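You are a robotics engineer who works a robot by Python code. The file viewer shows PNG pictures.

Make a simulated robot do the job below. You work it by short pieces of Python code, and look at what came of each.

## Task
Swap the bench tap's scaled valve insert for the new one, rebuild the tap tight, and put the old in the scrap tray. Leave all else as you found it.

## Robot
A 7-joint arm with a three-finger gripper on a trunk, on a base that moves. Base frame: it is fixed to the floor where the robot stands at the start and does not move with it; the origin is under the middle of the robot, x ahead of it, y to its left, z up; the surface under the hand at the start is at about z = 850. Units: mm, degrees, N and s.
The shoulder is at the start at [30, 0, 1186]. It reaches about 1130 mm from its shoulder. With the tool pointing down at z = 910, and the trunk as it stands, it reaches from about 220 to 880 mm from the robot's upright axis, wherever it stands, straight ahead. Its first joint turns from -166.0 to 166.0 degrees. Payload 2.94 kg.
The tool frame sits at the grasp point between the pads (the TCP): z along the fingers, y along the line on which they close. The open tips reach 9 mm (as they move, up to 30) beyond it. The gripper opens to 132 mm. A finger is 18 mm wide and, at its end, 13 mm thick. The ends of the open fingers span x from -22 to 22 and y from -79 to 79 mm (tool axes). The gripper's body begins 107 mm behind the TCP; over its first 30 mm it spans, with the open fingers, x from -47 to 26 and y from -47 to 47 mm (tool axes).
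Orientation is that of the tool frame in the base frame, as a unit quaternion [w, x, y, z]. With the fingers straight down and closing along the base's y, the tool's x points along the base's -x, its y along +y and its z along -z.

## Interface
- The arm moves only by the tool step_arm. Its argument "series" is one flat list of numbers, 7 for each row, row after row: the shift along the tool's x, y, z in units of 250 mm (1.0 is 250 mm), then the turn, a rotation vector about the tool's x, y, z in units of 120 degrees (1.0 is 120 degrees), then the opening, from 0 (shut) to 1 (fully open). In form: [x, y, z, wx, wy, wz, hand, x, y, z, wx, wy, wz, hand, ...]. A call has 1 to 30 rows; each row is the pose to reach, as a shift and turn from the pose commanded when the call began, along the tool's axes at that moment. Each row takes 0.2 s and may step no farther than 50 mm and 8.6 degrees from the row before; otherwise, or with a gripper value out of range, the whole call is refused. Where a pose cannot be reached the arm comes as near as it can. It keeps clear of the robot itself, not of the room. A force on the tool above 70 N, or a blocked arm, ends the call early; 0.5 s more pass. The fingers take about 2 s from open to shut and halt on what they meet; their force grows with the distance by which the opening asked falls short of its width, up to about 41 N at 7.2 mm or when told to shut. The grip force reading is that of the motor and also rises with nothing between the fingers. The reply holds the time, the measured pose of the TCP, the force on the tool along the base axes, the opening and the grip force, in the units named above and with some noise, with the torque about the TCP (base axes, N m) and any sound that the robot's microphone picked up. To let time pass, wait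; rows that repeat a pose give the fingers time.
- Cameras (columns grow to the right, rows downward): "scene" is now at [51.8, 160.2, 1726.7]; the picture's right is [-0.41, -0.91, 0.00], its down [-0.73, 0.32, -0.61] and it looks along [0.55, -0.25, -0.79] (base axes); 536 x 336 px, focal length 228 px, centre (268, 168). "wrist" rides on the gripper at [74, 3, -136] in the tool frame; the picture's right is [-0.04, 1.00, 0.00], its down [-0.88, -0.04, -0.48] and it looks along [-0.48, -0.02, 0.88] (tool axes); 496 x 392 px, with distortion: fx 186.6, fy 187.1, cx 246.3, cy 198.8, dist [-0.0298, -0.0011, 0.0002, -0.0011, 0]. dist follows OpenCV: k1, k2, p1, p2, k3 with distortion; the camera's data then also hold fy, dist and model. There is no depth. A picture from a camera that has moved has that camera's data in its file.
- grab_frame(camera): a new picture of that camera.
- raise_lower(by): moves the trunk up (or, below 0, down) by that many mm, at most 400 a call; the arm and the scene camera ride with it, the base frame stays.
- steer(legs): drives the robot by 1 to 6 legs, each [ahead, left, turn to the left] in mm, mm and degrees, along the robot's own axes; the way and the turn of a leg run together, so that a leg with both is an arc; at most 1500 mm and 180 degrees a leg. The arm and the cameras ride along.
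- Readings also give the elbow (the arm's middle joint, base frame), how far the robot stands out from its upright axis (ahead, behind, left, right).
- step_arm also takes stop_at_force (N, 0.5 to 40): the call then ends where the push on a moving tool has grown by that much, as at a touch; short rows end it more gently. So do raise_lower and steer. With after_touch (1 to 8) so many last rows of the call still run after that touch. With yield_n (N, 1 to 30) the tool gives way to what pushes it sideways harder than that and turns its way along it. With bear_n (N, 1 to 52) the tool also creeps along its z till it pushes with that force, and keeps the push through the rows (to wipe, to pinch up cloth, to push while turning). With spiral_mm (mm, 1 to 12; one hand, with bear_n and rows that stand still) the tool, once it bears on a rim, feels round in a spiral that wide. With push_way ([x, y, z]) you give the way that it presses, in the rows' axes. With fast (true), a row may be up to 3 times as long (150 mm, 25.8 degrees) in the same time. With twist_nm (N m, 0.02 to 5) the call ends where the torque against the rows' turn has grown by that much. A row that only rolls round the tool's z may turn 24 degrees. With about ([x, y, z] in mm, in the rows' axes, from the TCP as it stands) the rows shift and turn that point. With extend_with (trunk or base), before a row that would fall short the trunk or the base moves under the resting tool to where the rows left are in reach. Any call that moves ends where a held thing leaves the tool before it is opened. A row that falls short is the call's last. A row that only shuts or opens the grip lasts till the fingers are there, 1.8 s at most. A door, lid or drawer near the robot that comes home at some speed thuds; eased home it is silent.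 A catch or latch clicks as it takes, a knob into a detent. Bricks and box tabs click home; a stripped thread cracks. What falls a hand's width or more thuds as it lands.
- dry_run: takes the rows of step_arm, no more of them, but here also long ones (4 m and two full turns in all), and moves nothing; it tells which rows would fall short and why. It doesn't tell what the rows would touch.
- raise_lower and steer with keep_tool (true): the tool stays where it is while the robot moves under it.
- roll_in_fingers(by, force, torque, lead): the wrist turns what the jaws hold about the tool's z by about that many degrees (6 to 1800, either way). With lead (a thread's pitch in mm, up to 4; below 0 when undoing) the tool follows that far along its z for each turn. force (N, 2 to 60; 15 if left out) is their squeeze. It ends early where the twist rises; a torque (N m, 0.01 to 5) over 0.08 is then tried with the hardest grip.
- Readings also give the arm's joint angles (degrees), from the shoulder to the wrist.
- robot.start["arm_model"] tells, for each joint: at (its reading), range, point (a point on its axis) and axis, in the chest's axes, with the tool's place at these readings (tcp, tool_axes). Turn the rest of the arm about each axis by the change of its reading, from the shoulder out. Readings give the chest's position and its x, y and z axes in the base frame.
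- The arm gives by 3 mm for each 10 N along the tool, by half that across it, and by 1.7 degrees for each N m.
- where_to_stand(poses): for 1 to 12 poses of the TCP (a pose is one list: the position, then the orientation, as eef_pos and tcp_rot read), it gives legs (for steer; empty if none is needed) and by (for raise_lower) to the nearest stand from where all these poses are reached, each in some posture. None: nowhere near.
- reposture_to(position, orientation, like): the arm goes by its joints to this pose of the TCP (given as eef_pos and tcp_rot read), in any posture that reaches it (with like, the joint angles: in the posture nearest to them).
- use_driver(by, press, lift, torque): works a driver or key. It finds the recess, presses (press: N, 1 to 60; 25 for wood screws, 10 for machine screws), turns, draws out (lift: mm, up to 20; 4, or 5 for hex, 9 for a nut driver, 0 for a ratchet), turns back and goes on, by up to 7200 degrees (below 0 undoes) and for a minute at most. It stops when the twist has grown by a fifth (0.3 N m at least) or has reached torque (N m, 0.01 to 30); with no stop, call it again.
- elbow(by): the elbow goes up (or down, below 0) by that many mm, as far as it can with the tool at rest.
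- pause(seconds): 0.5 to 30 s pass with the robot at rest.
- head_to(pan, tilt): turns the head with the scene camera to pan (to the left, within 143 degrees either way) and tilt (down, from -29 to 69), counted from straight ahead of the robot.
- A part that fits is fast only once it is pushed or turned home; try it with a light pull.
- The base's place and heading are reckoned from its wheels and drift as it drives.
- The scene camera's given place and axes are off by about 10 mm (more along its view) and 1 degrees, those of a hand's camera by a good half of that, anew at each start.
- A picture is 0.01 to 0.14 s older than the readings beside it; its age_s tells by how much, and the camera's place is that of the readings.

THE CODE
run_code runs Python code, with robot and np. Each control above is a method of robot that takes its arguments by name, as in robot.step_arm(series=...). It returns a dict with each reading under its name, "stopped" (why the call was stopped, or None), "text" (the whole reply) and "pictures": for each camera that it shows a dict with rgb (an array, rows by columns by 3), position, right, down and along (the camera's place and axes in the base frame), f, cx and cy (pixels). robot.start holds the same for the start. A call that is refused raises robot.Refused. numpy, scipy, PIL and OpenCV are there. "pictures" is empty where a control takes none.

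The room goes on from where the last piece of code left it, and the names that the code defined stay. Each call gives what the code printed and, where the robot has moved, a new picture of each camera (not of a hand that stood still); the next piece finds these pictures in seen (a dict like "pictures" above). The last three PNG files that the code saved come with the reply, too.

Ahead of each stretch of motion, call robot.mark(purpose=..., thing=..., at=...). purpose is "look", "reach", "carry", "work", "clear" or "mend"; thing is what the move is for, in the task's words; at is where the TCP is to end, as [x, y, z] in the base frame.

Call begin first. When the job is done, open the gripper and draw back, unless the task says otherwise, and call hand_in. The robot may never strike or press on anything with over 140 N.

Request:
begin()

```text
The code runs in /workdir/runs/start0.
time_s: 0.0
eef_pos: [435.9, 243.1, 1179.9]
tcp_rot: [-0.001, 0.0, 1.0, -0.001]
force: [-0.2, -0.5, -0.6]
torque: [0.01, 0.02, 0.0]
opening: 132.0
finger_force: 0.0
joint angles: [-30.8, -3.3, 18.7, 103.5, 0.0, 61.0, 30.8]
elbow: [103.9, 46.6, 1613.6]
trunk travel left (down, up): [-250.0, 290.0]
robot x, y, heading: [-1.4, -0.8, -0.1]
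stands out: [498.0, 270.0, 331.0, 270.0]
chest position: [3.5, 2.1, 1185.3]
chest axes: [[1.0, 0.0, -0.003], [0.0, 1.0, -0.0024], [0.003, 0.0024, 1.0]]
head pan, tilt: [-23.9, 52.4]
at 0 s; pictures: scene, wrist
```

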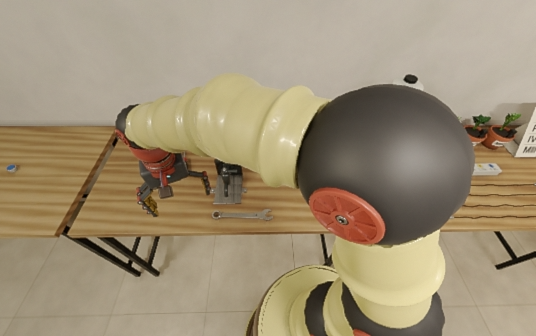

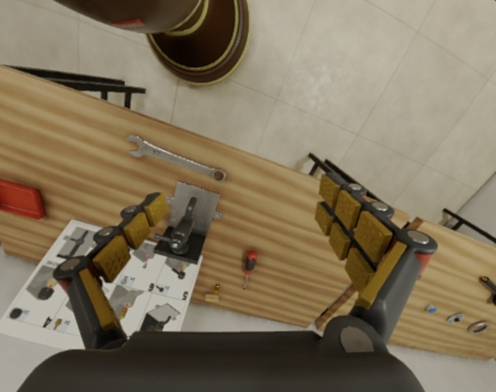

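```python
import numpy as np, cv2
from PIL import Image
print(robot.start.keys())
for k,v in robot.start.items():
    if k not in('pictures',): print(k, v)
for n,p in robot.start['pictures'].items():
    print(n,{k:v for k,v in p.items() if k!='rgb'})
    im=Image.fromarray(p['rgb']); im.resize((im.width*3,im.height*3),Image.LANCZOS).save(f'{n}0.png')
```

```text
dict_keys(['stopped', 'text', 'time_s', 'eef_pos', 'tcp_rot', 'force', 'torque', 'opening', 'finger_force', 'joint angles', 'elbow', 'trunk travel left (down, up)', 'robot x, y, heading', 'stands out', 'chest position', 'chest axes', 'head pan, tilt', 'pictures', 'arm_model'])
stopped None
text time_s: 0.0
eef_pos: [435.9, 243.1, 1179.9]
tcp_rot: [-0.001, 0.0, 1.0, -0.001]
force: [-0.2, -0.5, -0.6]
torque: [0.01, 0.02, 0.0]
opening: 132.0
finger_force: 0.0
joint angles: [-30.8, -3.3, 18.7, 103.5, 0.0, 61.0, 30.8]
elbow: [103.9, 46.6, 1613.6]
trunk travel left (down, up): [-250.0, 290.0]
robot x, y, heading: [-1.4, -0.8, -0.1]
stands out: [498.0, 270.0, 331.0, 270.0]
chest position: [3.5, 2.1, 1185.3]
chest axes: [[1.0, 0.0, -0.003], [0.0, 1.0, -0.0024], [0.003, 0.0024, 1.0]]
head pan, tilt: [-23.9, 52.4]
time_s 0.0
eef_pos [435.9, 243.1, 1179.9]
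tcp_rot [-0.001, 0.0, 1.0, -0.001]
force [-0.2, -0.5, -0.6]
torque [0.01, 0.02, 0.0]
opening 132.0
finger_force 0.0
joint angles [-30.8, -3.3, 18.7, 103.5, 0.0, 61.0, 30.8]
elbow [103.9, 46.6, 1613.6]
trunk travel left (down, up) [-250.0, 290.0]
robot x, y, heading [-1.4, -0.8, -0.1]
stands out [498.0, 270.0, 331.0, 270.0]
chest position [3.5, 2.1, 1185.3]
chest axes [[1.0, 0.0, -0.003], [0.0, 1.0, -0.0024], [0.003, 0.0024, 1.0]]
head pan, tilt [-23.9, 52.4]
arm_model {'at': [-30.82, -3.34, 18.66, 103.54, 0.01, 61.01, 30.82], 'range': [[-164.0, 164.0], [-84.0, 118.0], [-26.0, 95.0], [2.0, 147.0], [-164.0, 164.0], [-115.0, 115.0], [-172.0, 172.0]], 'point': [[27.0, -2.4, -176.8], [26.5, -2.8, 1.1], [14.6, -10.0, 224.3], [99.2, 40.3, 429.4], [215.8, 109.9, 402.5], [427.4, 236.2, 268.0], [427.7, 236.4, 198.0]], 'axis': [[0.003, 0.0024, -1.0], [-0.5123, 0.8588, 0.0005], [-0.5123, 0.8588, 0.0005], [-0.5123, 0.8588, 0.0005], [0.7536, 0.4499, -0.4792], [-0.5123, 0.8588, 0.0007], [0.005, 0.0037, -1.0]], 'slides': [False, False, False, False, False, False, False], 'tcp': [428.7, 237.2, 0.0], 'tool_axes': [[-1.0, 0.0, -0.005], [0.0, 1.0, 0.0037], [0.005, 0.0037, -1.0]]}
scene {'position': array([  51.8,  160.2, 1726.7]), 'right': array([-0.4053, -0.9142,  0.0034]), 'down': array([-0.7266,  0.3198, -0.6081]), 'along': array([ 0.5549, -0.2489, -0.7938]), 'f': 227.8, 'cx': 268.0, 'cy': 168.0, 'age_s': 0.099}
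wrist {'position': array([ 362.4,  246.8, 1316.5]), 'right': array([4.330e-02, 9.991e-01, 5.000e-04]), 'down': array([ 0.8798, -0.0384,  0.4738]), 'along': array([ 0.4733, -0.0201, -0.8806]), 'f': 186.6, 'cx': 246.3, 'cy': 198.8, 'fy': 187.1, 'dist': array([-0.0298, -0.0011,  0.0002, -0.0011,  0.    ]), 'model': 'radial', 'age_s': 0.101}
at 0 s; pictures: scene0.png, wrist0.png
```

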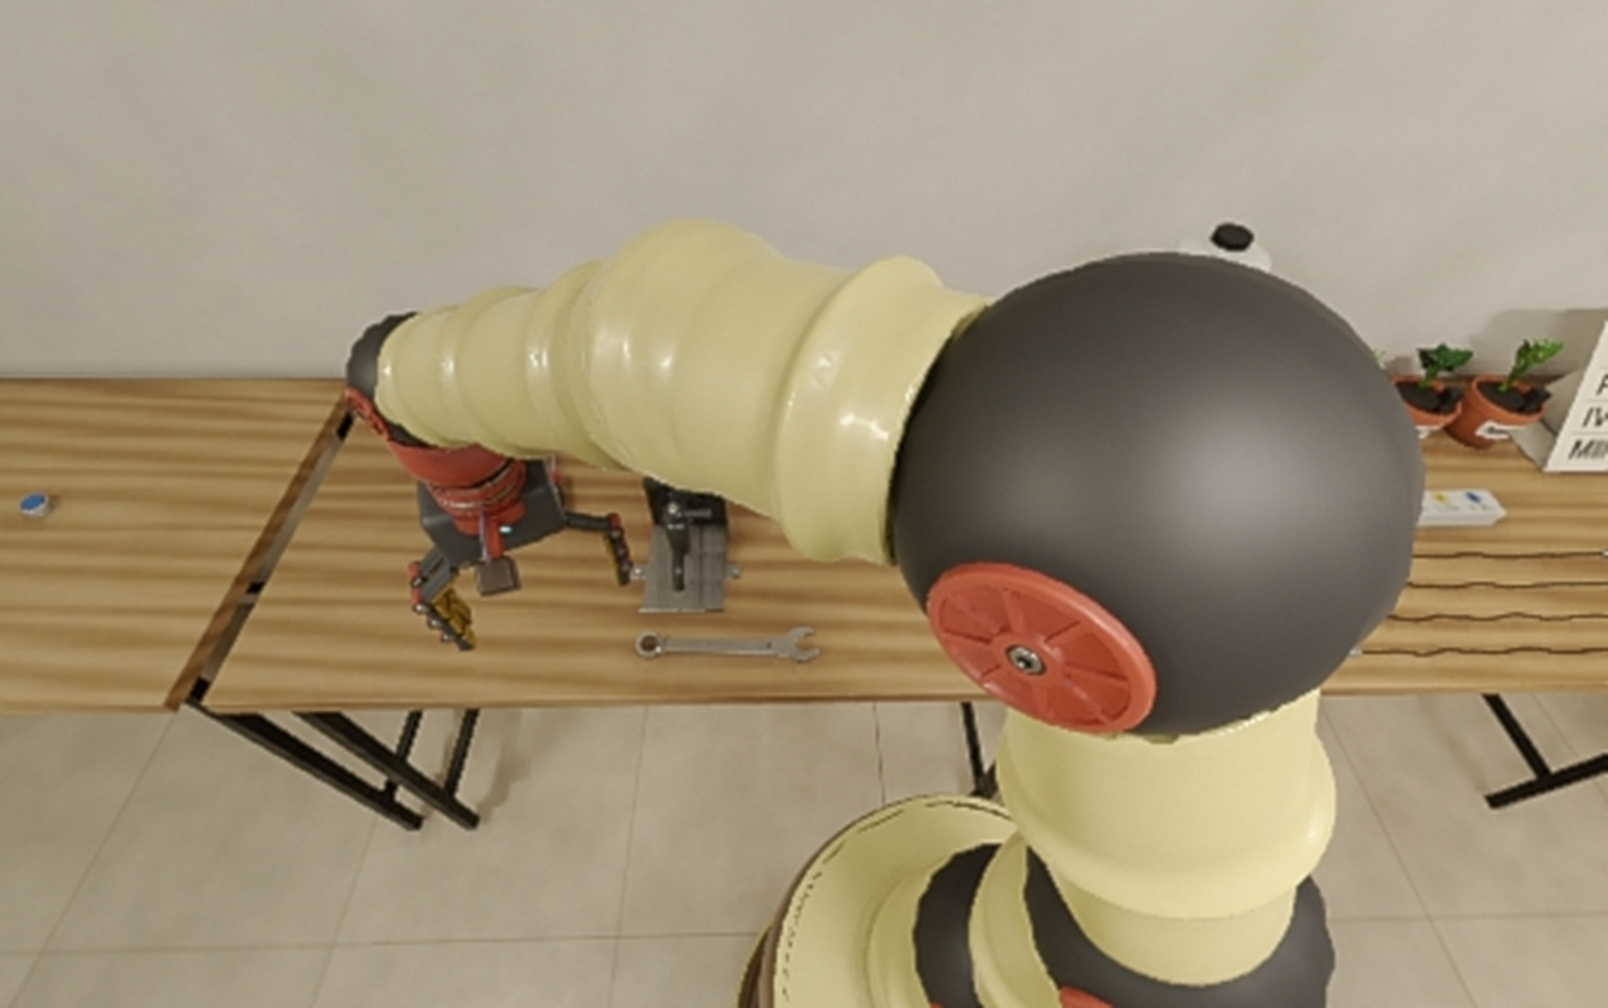

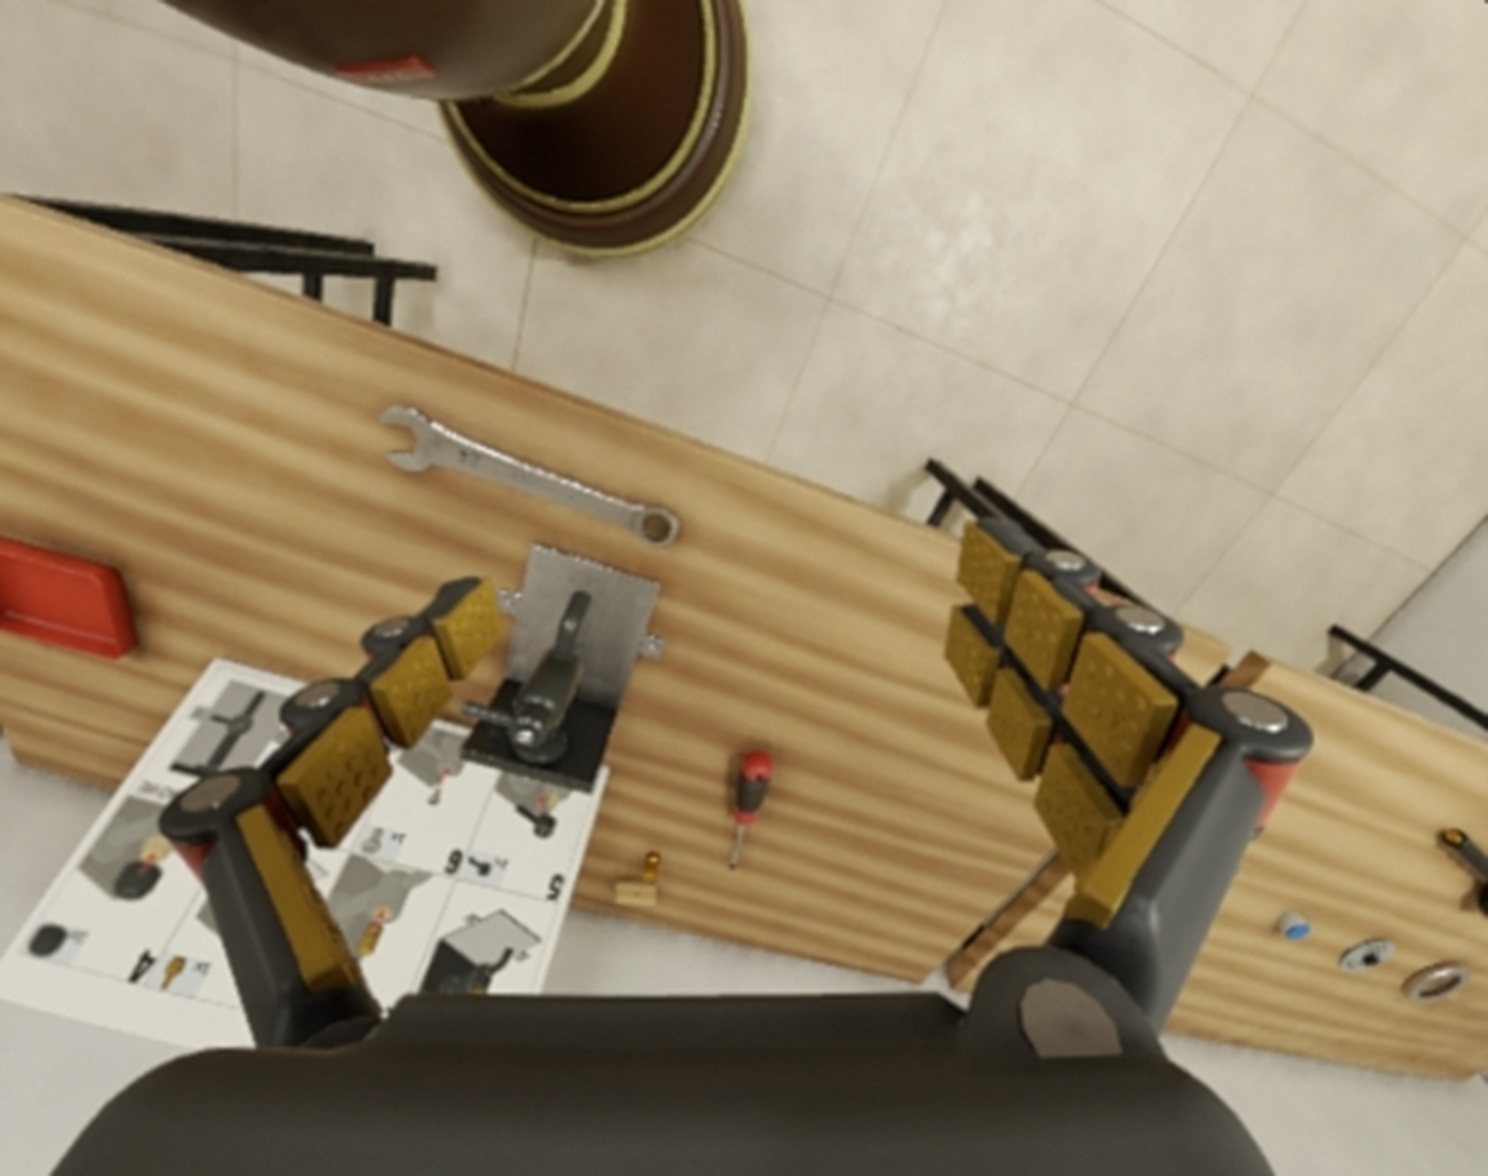

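```python
from scipy.spatial.transform import Rotation as Rot
def ray(p,u,v):
    if 'dist' in p and p.get('dist') is not None:
        K=np.array([[p['f'],0,p['cx']],[0,p.get('fy',p['f']),p['cy']],[0,0,1]])
        x,y=cv2.undistortPoints(np.array([[[u,v]]],float),K,np.array(p['dist'],float))[0,0]
    else:
        x=(u-p['cx'])/p['f']; y=(v-p['cy'])/p['f']
    d=np.array(p['along'])+x*np.array(p['right'])+y*np.array(p['down'])
    return np.array(p['position'],float), d/np.linalg.norm(d)
def onz(p,u,v,z):
    o,d=ray(p,u,v); return o+d*(z-o[2])/d[2]
def proj(p,P):
    P=np.atleast_2d(np.array(P,float))-np.array(p['position'])
    c=np.stack([P@np.array(p['right']),P@np.array(p['down']),P@np.array(p['along'])],1)
    x=c[:,0]/c[:,2]; y=c[:,1]/c[:,2]
    if 'dist' in p and p.get('dist') is not None:
        k1,k2,p1,p2,k3=p['dist']; r2=x*x+y*y; s=1+k1*r2+k2*r2**2+k3*r2**3
        x,y=x*s+2*p1*x*y+p2*(r2+2*x*x), y*s+p1*(r2+2*y*y)+2*p2*x*y
    return np.stack([p['cx']+p['f']*x,p['cy']+p.get('fy',p['f'])*y],1).squeeze()
def tri(obs):
    A=np.zeros((3,3));b=np.zeros(3)
    for p,u,v in obs:
        o,d=ray(p,u,v); M=np.eye(3)-np.outer(d,d); A+=M;b+=M@o
    X=np.linalg.solve(A,b)
    res=[np.linalg.norm(np.cross(X-ray(p,u,v)[0],ray(p,u,v)[1])) for p,u,v in obs]
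    return X,np.round(res,1)
def crop(p,u0,v0,u1,v1,s=6,name='c.png',rot=False,grid=True):
    a=p['rgb'] if isinstance(p,dict) else p
    u0=max(0,int(u0));v0=max(0,int(v0));u1=min(a.shape[1],int(u1));v1=min(a.shape[0],int(v1))
    c=cv2.resize(np.ascontiguousarray(a[v0:v1,u0:u1]),None,fx=s,fy=s,interpolation=cv2.INTER_CUBIC)
    if grid and not rot:
        st=10 if (u1-u0)<150 else 20 if (u1-u0)<300 else 50
        for u in range((u0//st+1)*st,u1,st):
            x=int((u-u0+.5)*s); cv2.line(c,(x,0),(x,8),(255,0,0),1); cv2.putText(c,str(u),(x-12,20),0,.4,(255,0,0),1)
        for v in range((v0//st+1)*st,v1,st):
            y=int((v-v0+.5)*s); cv2.line(c,(0,y),(8,y),(255,0,0),1); cv2.putText(c,str(v),(10,y+4),0,.4,(255,0,0),1)
    if rot: c=c[::-1,::-1]
    Image.fromarray(c).save(name); return c
np.set_printoptions(precision=1,suppress=True,linewidth=150)
S0=robot.start['pictures']['scene'];W0=robot.start['pictures']['wrist']
for n,(a,b) in dict(ring=((649,645),(657,525)),open=((800,644),(405,438)),pl1=((640,610),(660,584)),pl2=((722,610),(535,545)),top=((674,510),(527,738)),blue=((35,503),(1296,930))).items():
    print(n,tri([(S0,a[0]/3-.33,a[1]/3-.33),(W0,b[0]/3-.33,b[1]/3-.33)]),onz(W0,b[0]/3-.33,b[1]/3-.33,850))
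for n,b in dict(drvh=(757,760),drvt=(733,866),new=(652,862),blk=(636,890),tray=(130,655),tray2=(120,570),sheet1=(218,660),sheet2=(608,768),edge1=(10,195),edge2=(930,520),back1=(580,912),back2=(930,980)).items():
    print(n,onz(W0,b[0]/3-.33,b[1]/3-.33,850))
crop(W0,0,200,230,360,6,'a.png',rot=True)
crop(W0,140,170,270,310,8,'b.png',rot=True)
crop(S0,195,145,285,230,10,'c.png')
```

```text
ring (array([516.4, 178.1, 885.3]), array([9., 9.])) [537.4 166.  850. ]
open (array([437.3,  -7.7, 883.6]), array([9.1, 9.1])) [451.4 -34.7 850. ]
pl1 (array([559.3, 176.4, 907.3]), array([7.7, 7.7])) [595.7 162.2 850. ]
pl2 (array([529.6,  72. , 882.4]), array([8.9, 8.9])) [551.5  53.5 850. ]
top (array([ 596.9,  100.1, 1043.2]), array([6.8, 6.8])) [777.9  -5.3 850. ]
blue (array([1135.3,  983.8,  885. ]), array([9.3, 9.3])) [1212.5 1044.8  850. ]
drvh [820.8 246.5 850. ]
drvt [1003.6  210.5  850. ]
new [991.3 107.4 850. ]
blk [1047.8   79.1  850. ]
tray [ 653.2 -401.2  850. ]
tray2 [ 557.5 -354.9  850. ]
sheet1 [ 662.8 -306.2  850. ]
sheet2 [825.9  77.  850. ]
edge1 [ 259.4 -277.6  850. ]
edge2 [542.9 407.7 850. ]
back1 [1093.6   -4.7  850. ]
back2 [1292.7  500.4  850. ]
at 0 s; pictures: a.png, b.png, c.png
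```

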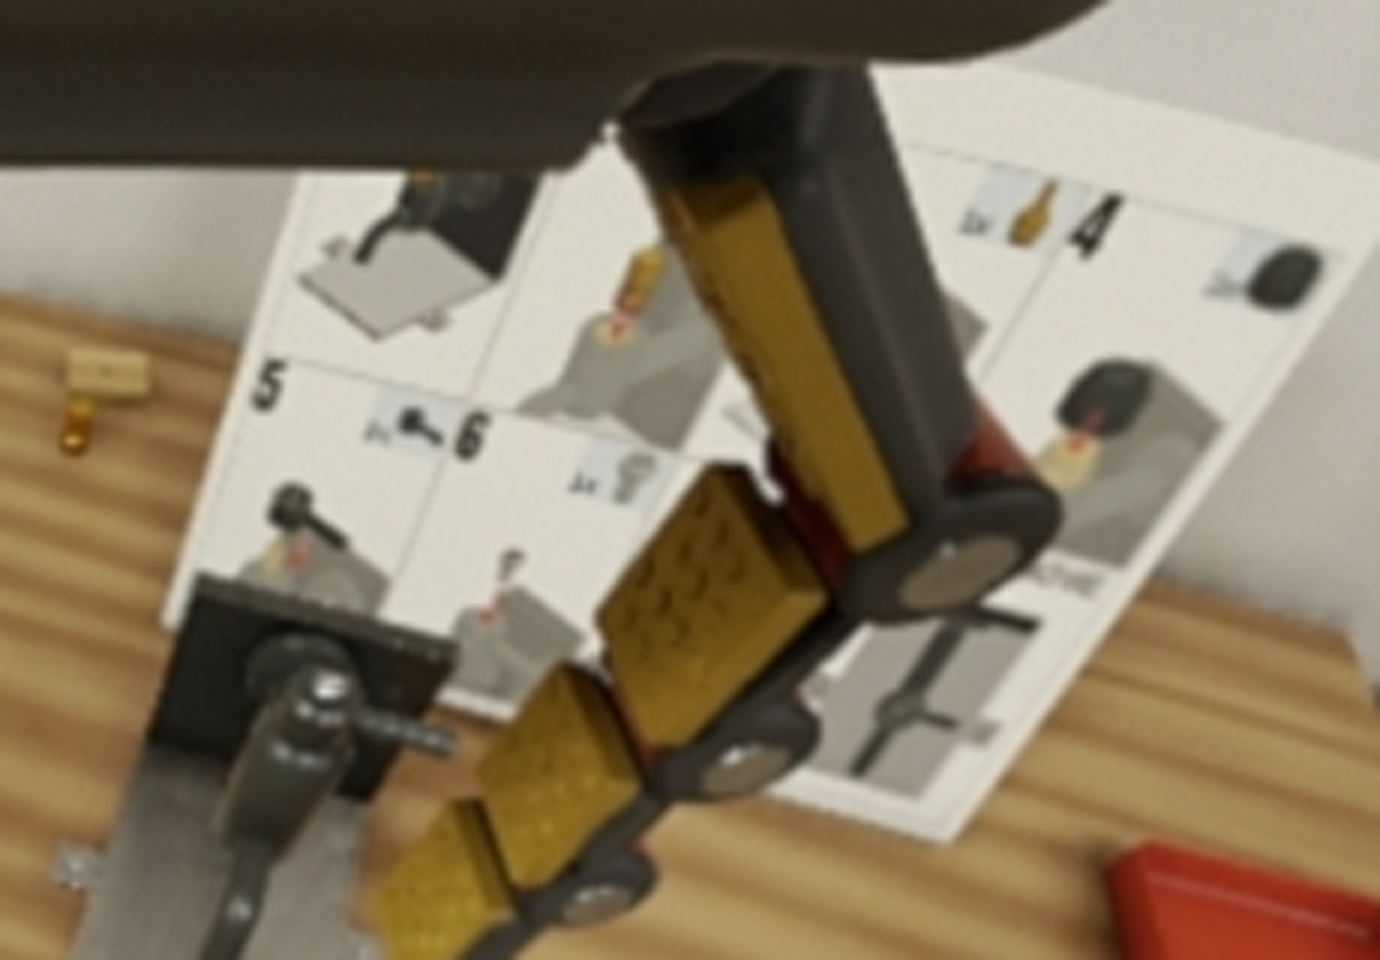

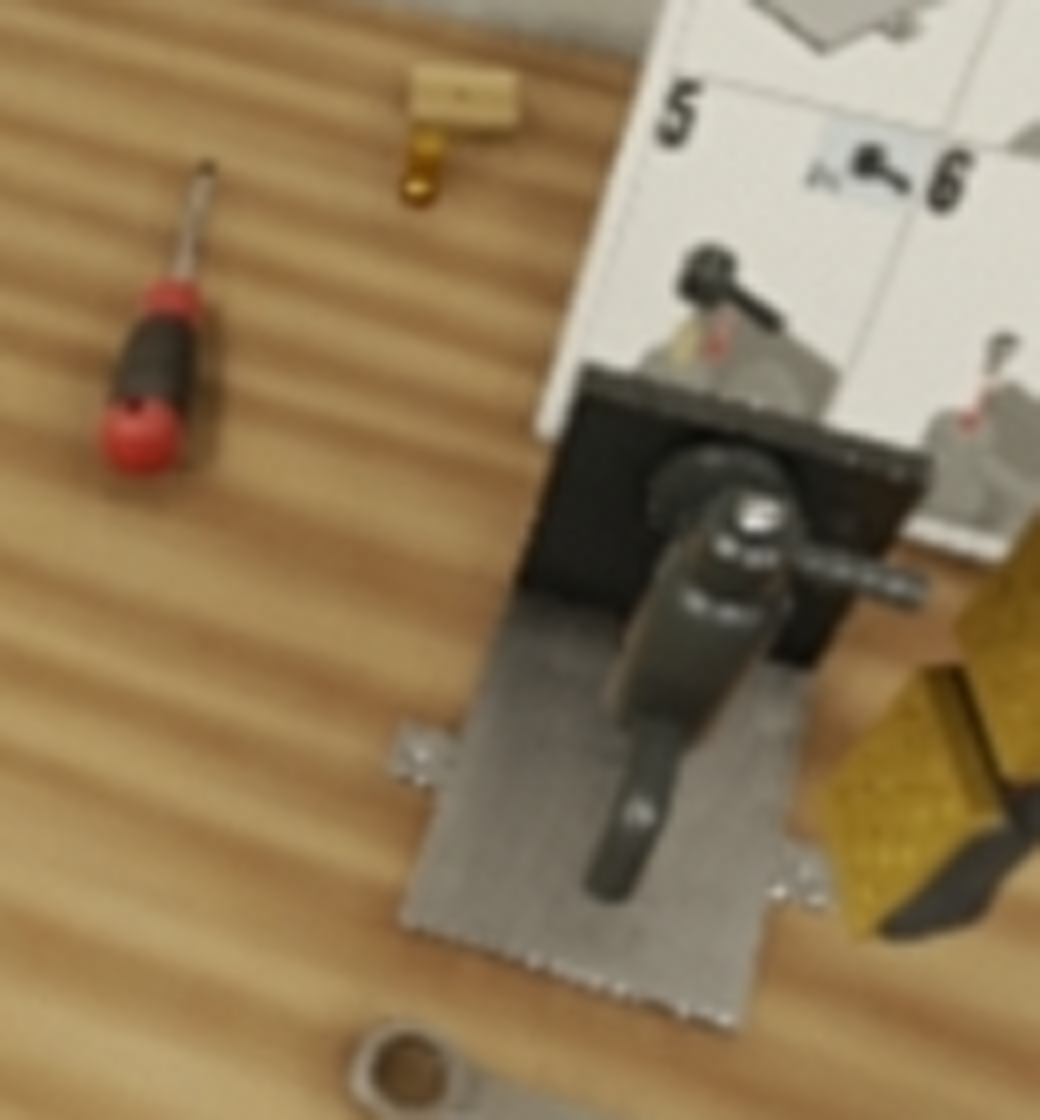

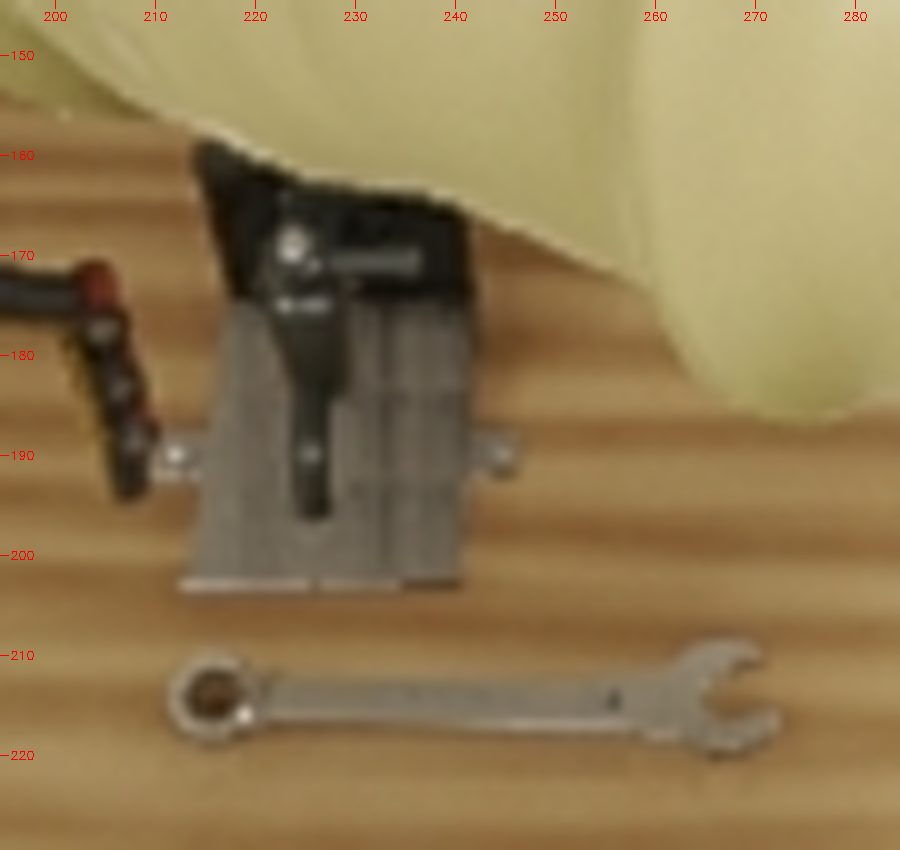

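```python
def s3(p,u,v,z): return onz(p,u/3-.33,v/3-.33,z)
e1=s3(S0,215,711,850);e2=s3(S0,1000,700,850);e3=s3(S0,1600,692,850)
print(e1,e2,e3, np.degrees(np.arctan2(*(e1-e3)[:2])))
th=np.radians(-23.0); A=np.array([np.cos(th),np.sin(th),0]);B=np.array([-np.sin(th),np.cos(th),0])
def ab(P): return np.array([P@A,P@B,P[2]])
for n,(u,v,z) in dict(e1=(215,711,850),e2=(1000,700,850),f1=(418,826,0),f2=(475,826,0),f3=(980,795,0),f4=(1490,802,0),back=(200,378,850),ring=(649,645,853),open=(800,644,853),pl1=(640,610,855),pl2=(722,610,855),base=(920,795,250)).items():
    print('S',n,ab(s3(S0,u,v,z)))
for n,(u,v,z) in dict(e1=(10,195,850),e2=(930,520,850),f1=(435,272,0),f2=(372,248,0),f3=(930,465,0),f4=(978,485,0),base=(620,255,30),ring=(657,525,853),open=(405,438,853),drvh=(757,760,865),drvt=(733,866,855),new=(652,862,860),blk=(636,890,865),tray=(130,655,870),tray2=(120,570,870),sheet1=(218,660,850),sheet2=(608,768,850),back=(700,935,850)).items():
    print('W',n,ab(s3(W0,u,v,z)))
q=[0,0,1,0]
def P(a,b,z): return list(a*A+b*B+[0,0,z])
print(robot.where_to_stand(poses=[P(540,316,1060)+q,P(930,474,880)+q,P(700,-180,900)+q,P(430,250,865)+q]))
```

```text
[665.3 729.8 850. ] [ 262.2 -219.5  850. ] [ -54.  -962.8  850. ] 23.02328801101813
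S e1 [327.2 931.7 850. ]
S e2 [327.1 -99.6 850. ]
S f1 [ 375. 1060.    0.]
S f2 [373.  927.1   0. ]
S f3 [ 423.9 -265.9    0. ]
S f4 [  389.7 -1485.8     0. ]
S back [ 971.8 1284.3  850. ]
S ring [411.9 375.  853. ]
S open [410.4 165.  853. ]
S pl1 [466.  394.2 855. ]
S pl2 [464.3 276.5 855. ]
S base [362.3 -79.7 250. ]
W e1 [ 347.3 -154.2  850. ]
W e2 [340.5 587.4 850. ]
W f1 [ 407.6 -238.1    0. ]
W f2 [ 406.9 -366.6    0. ]
W f3 [406.8 917.    0. ]
W f4 [ 408.  1051.2    0. ]
W base [247.8 120.   30. ]
W ring [428.6 362.8 853. ]
W open [427.8 145.9 853. ]
W drvh [645.7 541.8 865. ]
W drvt [835.1 583.6 855. ]
W new [857.  483.7 860. ]
W blk [911.2 478.6 865. ]
W tray [735.7 -93.3 870. ]
W tray2 [634.  -88.4 870. ]
W sheet1 [729.8 -22.9 850. ]
W sheet2 [730.2 393.6 850. ]
W back [1001.   594.6  850. ]
{'stopped': None, 'text': 'legs: [[225.0, 150.0, 0.0]]\nby: 100.0', 'legs': [[225.0, 150.0, 0.0]], 'by': 100.0, 'pictures': {}}
at 0 s; pictures: scene, wrist
```

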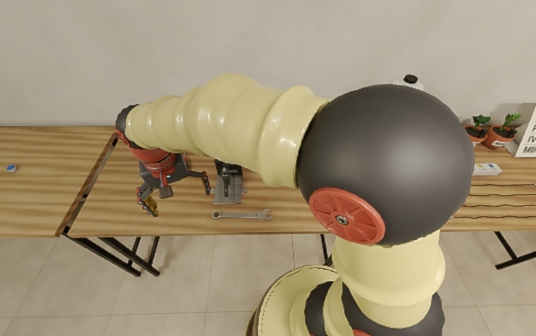

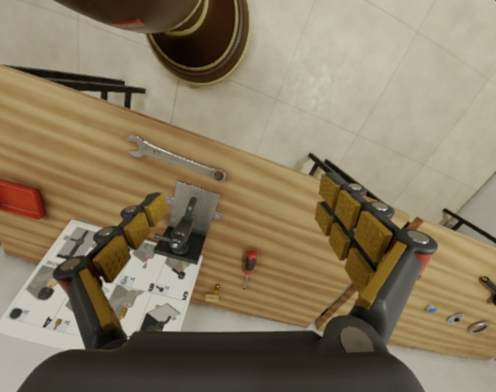

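```python
def axd(p,u,v):
    o,d=ray(p,u/3-.33,v/3-.33); t=-(o[:2]@d[:2])/(d[:2]@d[:2]); X=o+t*d; return np.hypot(*X[:2]).round(0),X.round(0)
for uv in [(190,0),(260,40),(340,75),(440,100),(520,80),(580,35),(603,0),(625,20),(745,80),(700,215)]: print(uv,axd(W0,*uv))
for uv in [(770,925),(800,870),(850,820),(920,795),(980,800)]:
    print(uv,[np.hypot(*s3(S0,*uv,z)[:2]).round(0) for z in (800,900,1000,1050)])
for poses in ([P(911,478,880)+q,P(540,316,1060)+q,P(700,-160,900)+q],[P(857,484,890)+q,P(540,316,1060)+q,P(700,-160,900)+q,P(430,250,865)+q]):
    print(robot.where_to_stand(poses=poses)['text'])
crop(W0,40,0,260,100,6,'a.png')
```

```text
(190, 0) (np.float64(193.0), array([168., -95., 845.]))
(260, 40) (np.float64(196.0), array([171., -96., 784.]))
(340, 75) (np.float64(192.0), array([166., -95., 686.]))
(440, 100) (np.float64(165.0), array([137., -91., 490.]))
(520, 80) (np.float64(85.0), array([ 60., -59., 265.]))
(580, 35) (np.float64(23.0), array([-12.,  20., 184.]))
(603, 0) (np.float64(77.0), array([-31.,  70., 238.]))
(625, 20) (np.float64(94.0), array([-35.,  88., 158.]))
(745, 80) (np.float64(273.0), array([ 20., 272.,  55.]))
(700, 215) (np.float64(68.0), array([  -29.,    62., -2106.]))
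(770, 925) [np.float64(219.0), np.float64(212.0), np.float64(205.0), np.float64(202.0)]
(800, 870) [np.float64(217.0), np.float64(207.0), np.float64(198.0), np.float64(194.0)]
(850, 820) [np.float64(220.0), np.float64(204.0), np.float64(190.0), np.float64(183.0)]
(920, 795) [np.float64(222.0), np.float64(198.0), np.float64(177.0), np.float64(167.0)]
(980, 800) [np.float64(224.0), np.float64(194.0), np.float64(166.0), np.float64(153.0)]
legs: [[300.0, 75.0, 0.0]]
by: 200.0
legs: [[225.0, 150.0, 0.0]]
by: 100.0
at 0 s; pictures: scene, wrist, a.png
```

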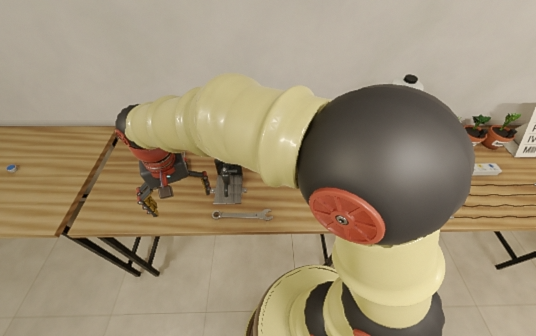

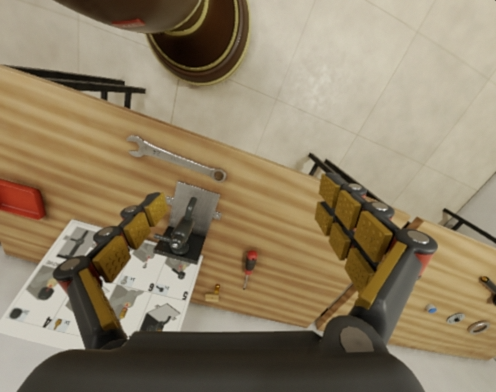

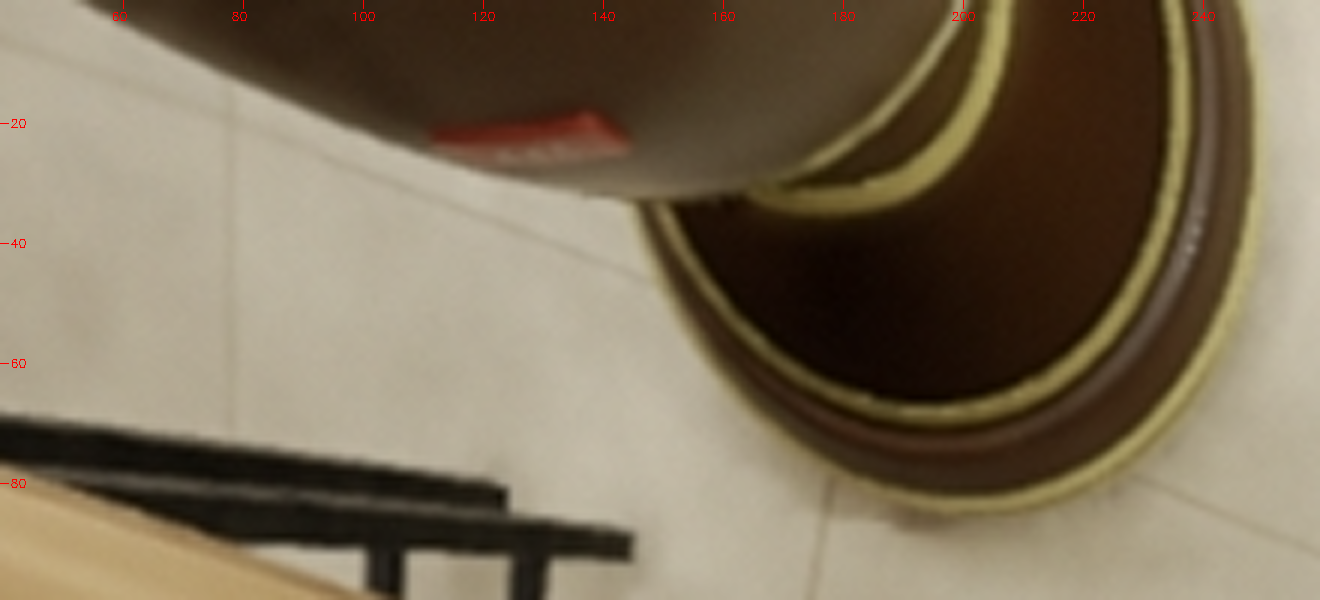

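```python
robot.mark(purpose='reach',thing='screwdriver',at=P(521,623,1180))
r=robot.steer(legs=[[160,358,-23]])
print(r['text'])
log={}
def keep(name,r,pics=None):
    pics=pics or r['pictures']
    log[name]=dict(pos=np.array(r['eef_pos']),q=np.array(r['tcp_rot']),**pics)
keep('p1',r)
print(ab(np.array(r['eef_pos'])), r['pictures'].keys())
```

```text
time_s: 2.9
eef_pos: [723.3, 376.9, 1180.0]
tcp_rot: [-0.002, 0.191, 0.982, -0.001]
force: [-0.1, 0.1, 0.0]
torque: [0.01, 0.02, 0.01]
opening: 132.0
finger_force: 0.0
joint angles: [-30.9, -3.2, 18.6, 103.4, -0.1, 61.1, 30.9]
elbow: [340.0, 316.3, 1613.2]
trunk travel left (down, up): [-250.0, 290.0]
robot x, y, heading: [229.1, 315.1, -21.9]
stands out: [499.0, 292.0, 333.0, 270.0]
chest position: [230.9, 317.1, 1185.0]
chest axes: [[0.9268, -0.3756, -0.0033], [0.3756, 0.9268, -0.003], [0.0042, 0.0015, 1.0]]
head pan, tilt: [-23.9, 52.4]
[ 518.5  629.6 1180. ] dict_keys([])
at 3 s; pictures: scene, wrist
```

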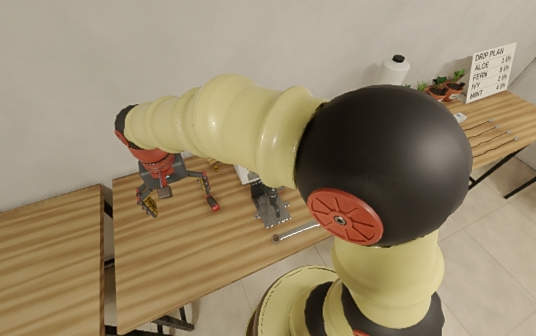

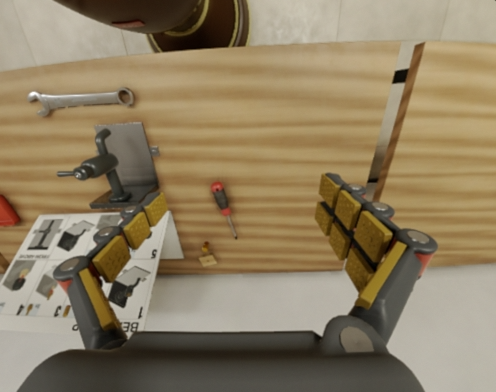

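```python
def snap(cam='wrist',n=8):
    fr=[];ps=[]
    for i in range(n):
        r=robot.grab_frame(camera=cam); p=r['pictures'][cam]; fr.append(p['rgb'].astype(float)); ps.append(p)
    p=dict(ps[-1]); p['rgb']=np.clip(np.mean(fr,0),0,255).round().astype(np.uint8); p['f32']=np.mean(fr,0)
    for k in ('position','right','down','along'): p[k]=np.mean([x[k] for x in ps],0)
    p['keys']=list(r.keys()); p['r']=r
    return p
W1=snap();S1=snap('scene')
print(W1['keys'],W1['r']['text'],W1['position'],W1['along'])
crop(W1,0,190,190,345,7,'a.png',rot=True)
crop(W1,170,170,260,280,10,'b.png',rot=True)
crop(W1,20,80,170,220,8,'c.png',rot=True)
```

```text
['stopped', 'text', 'taken', 'pictures'] taken [ 654.9  409.7 1316. ] [ 0.4 -0.2 -0.9]
at 3 s; pictures: a.png, b.png, c.png
```

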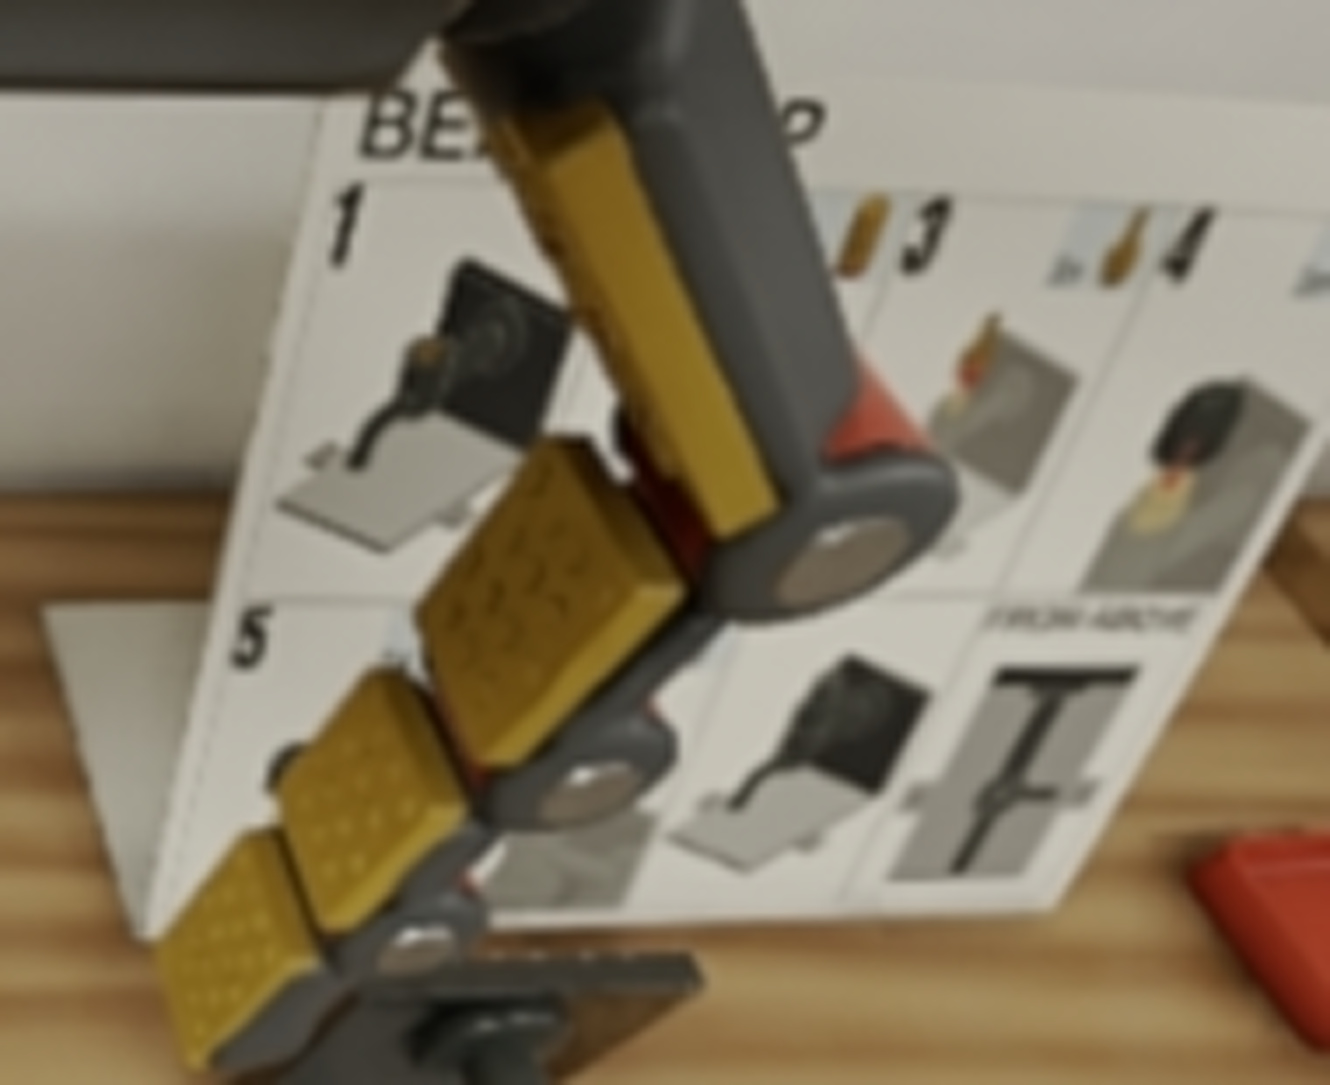

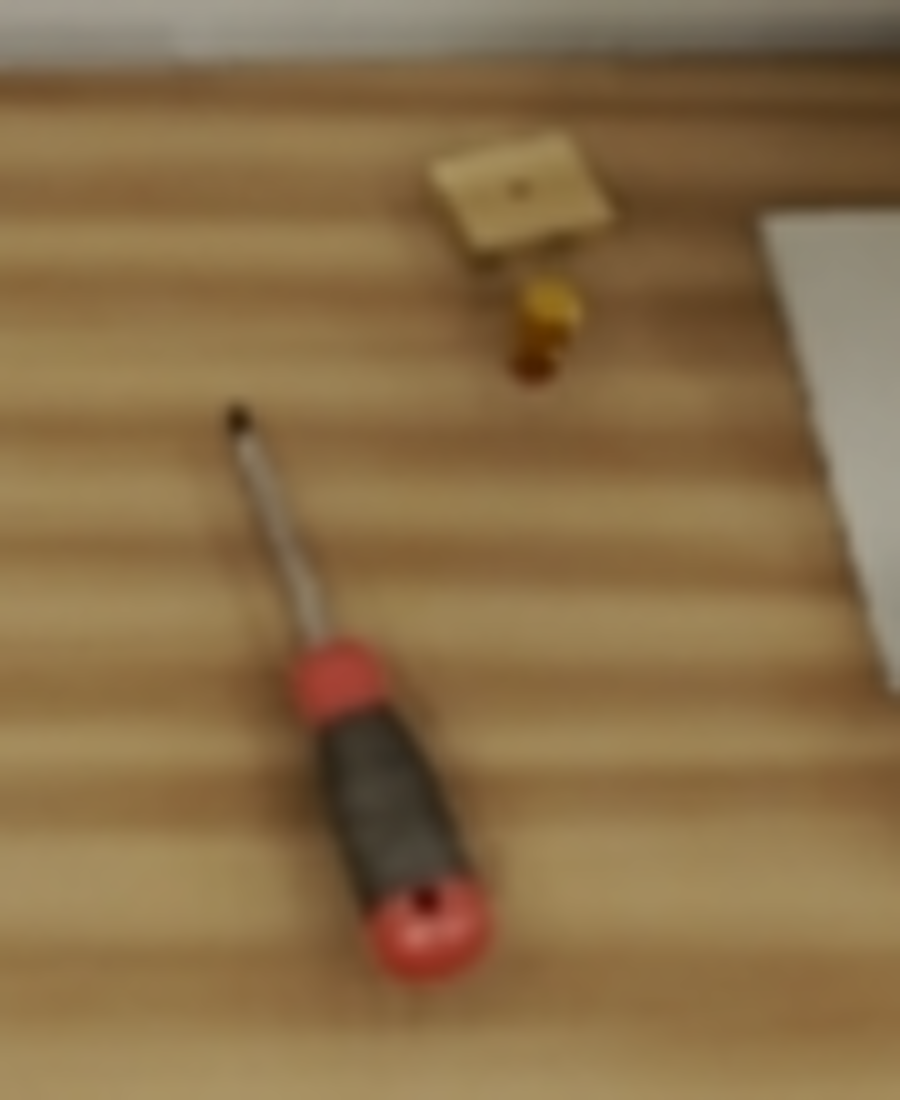

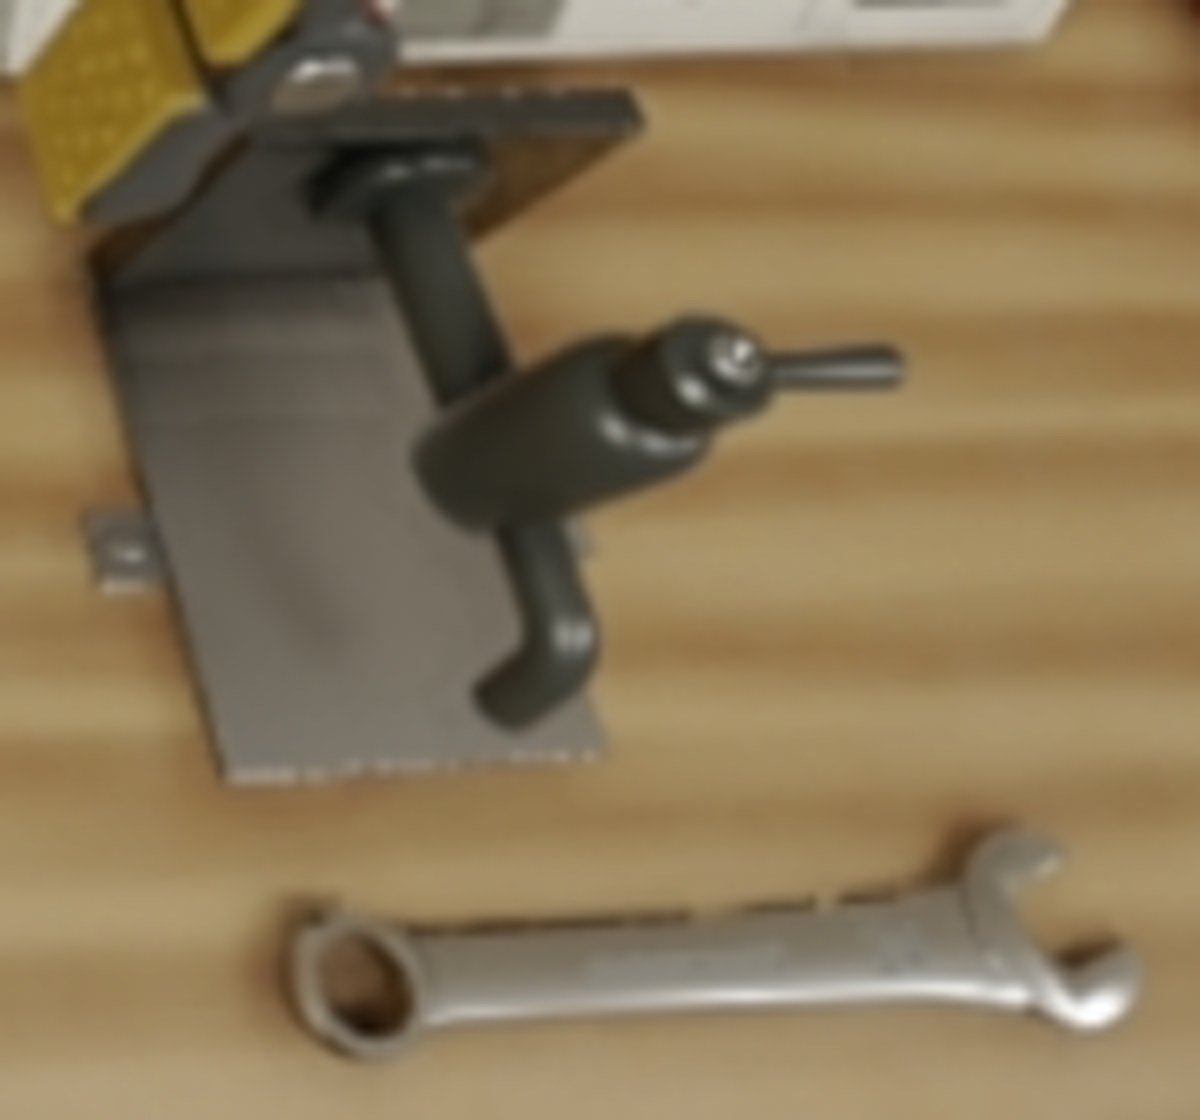

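```python
crop(W0,140,170,270,310,8,'a.png')
crop(W1,20,80,170,220,8,'b.png')
crop(W1,170,170,260,280,10,'c.png')
```

```text
at 3 s; pictures: a.png, b.png, c.png
```

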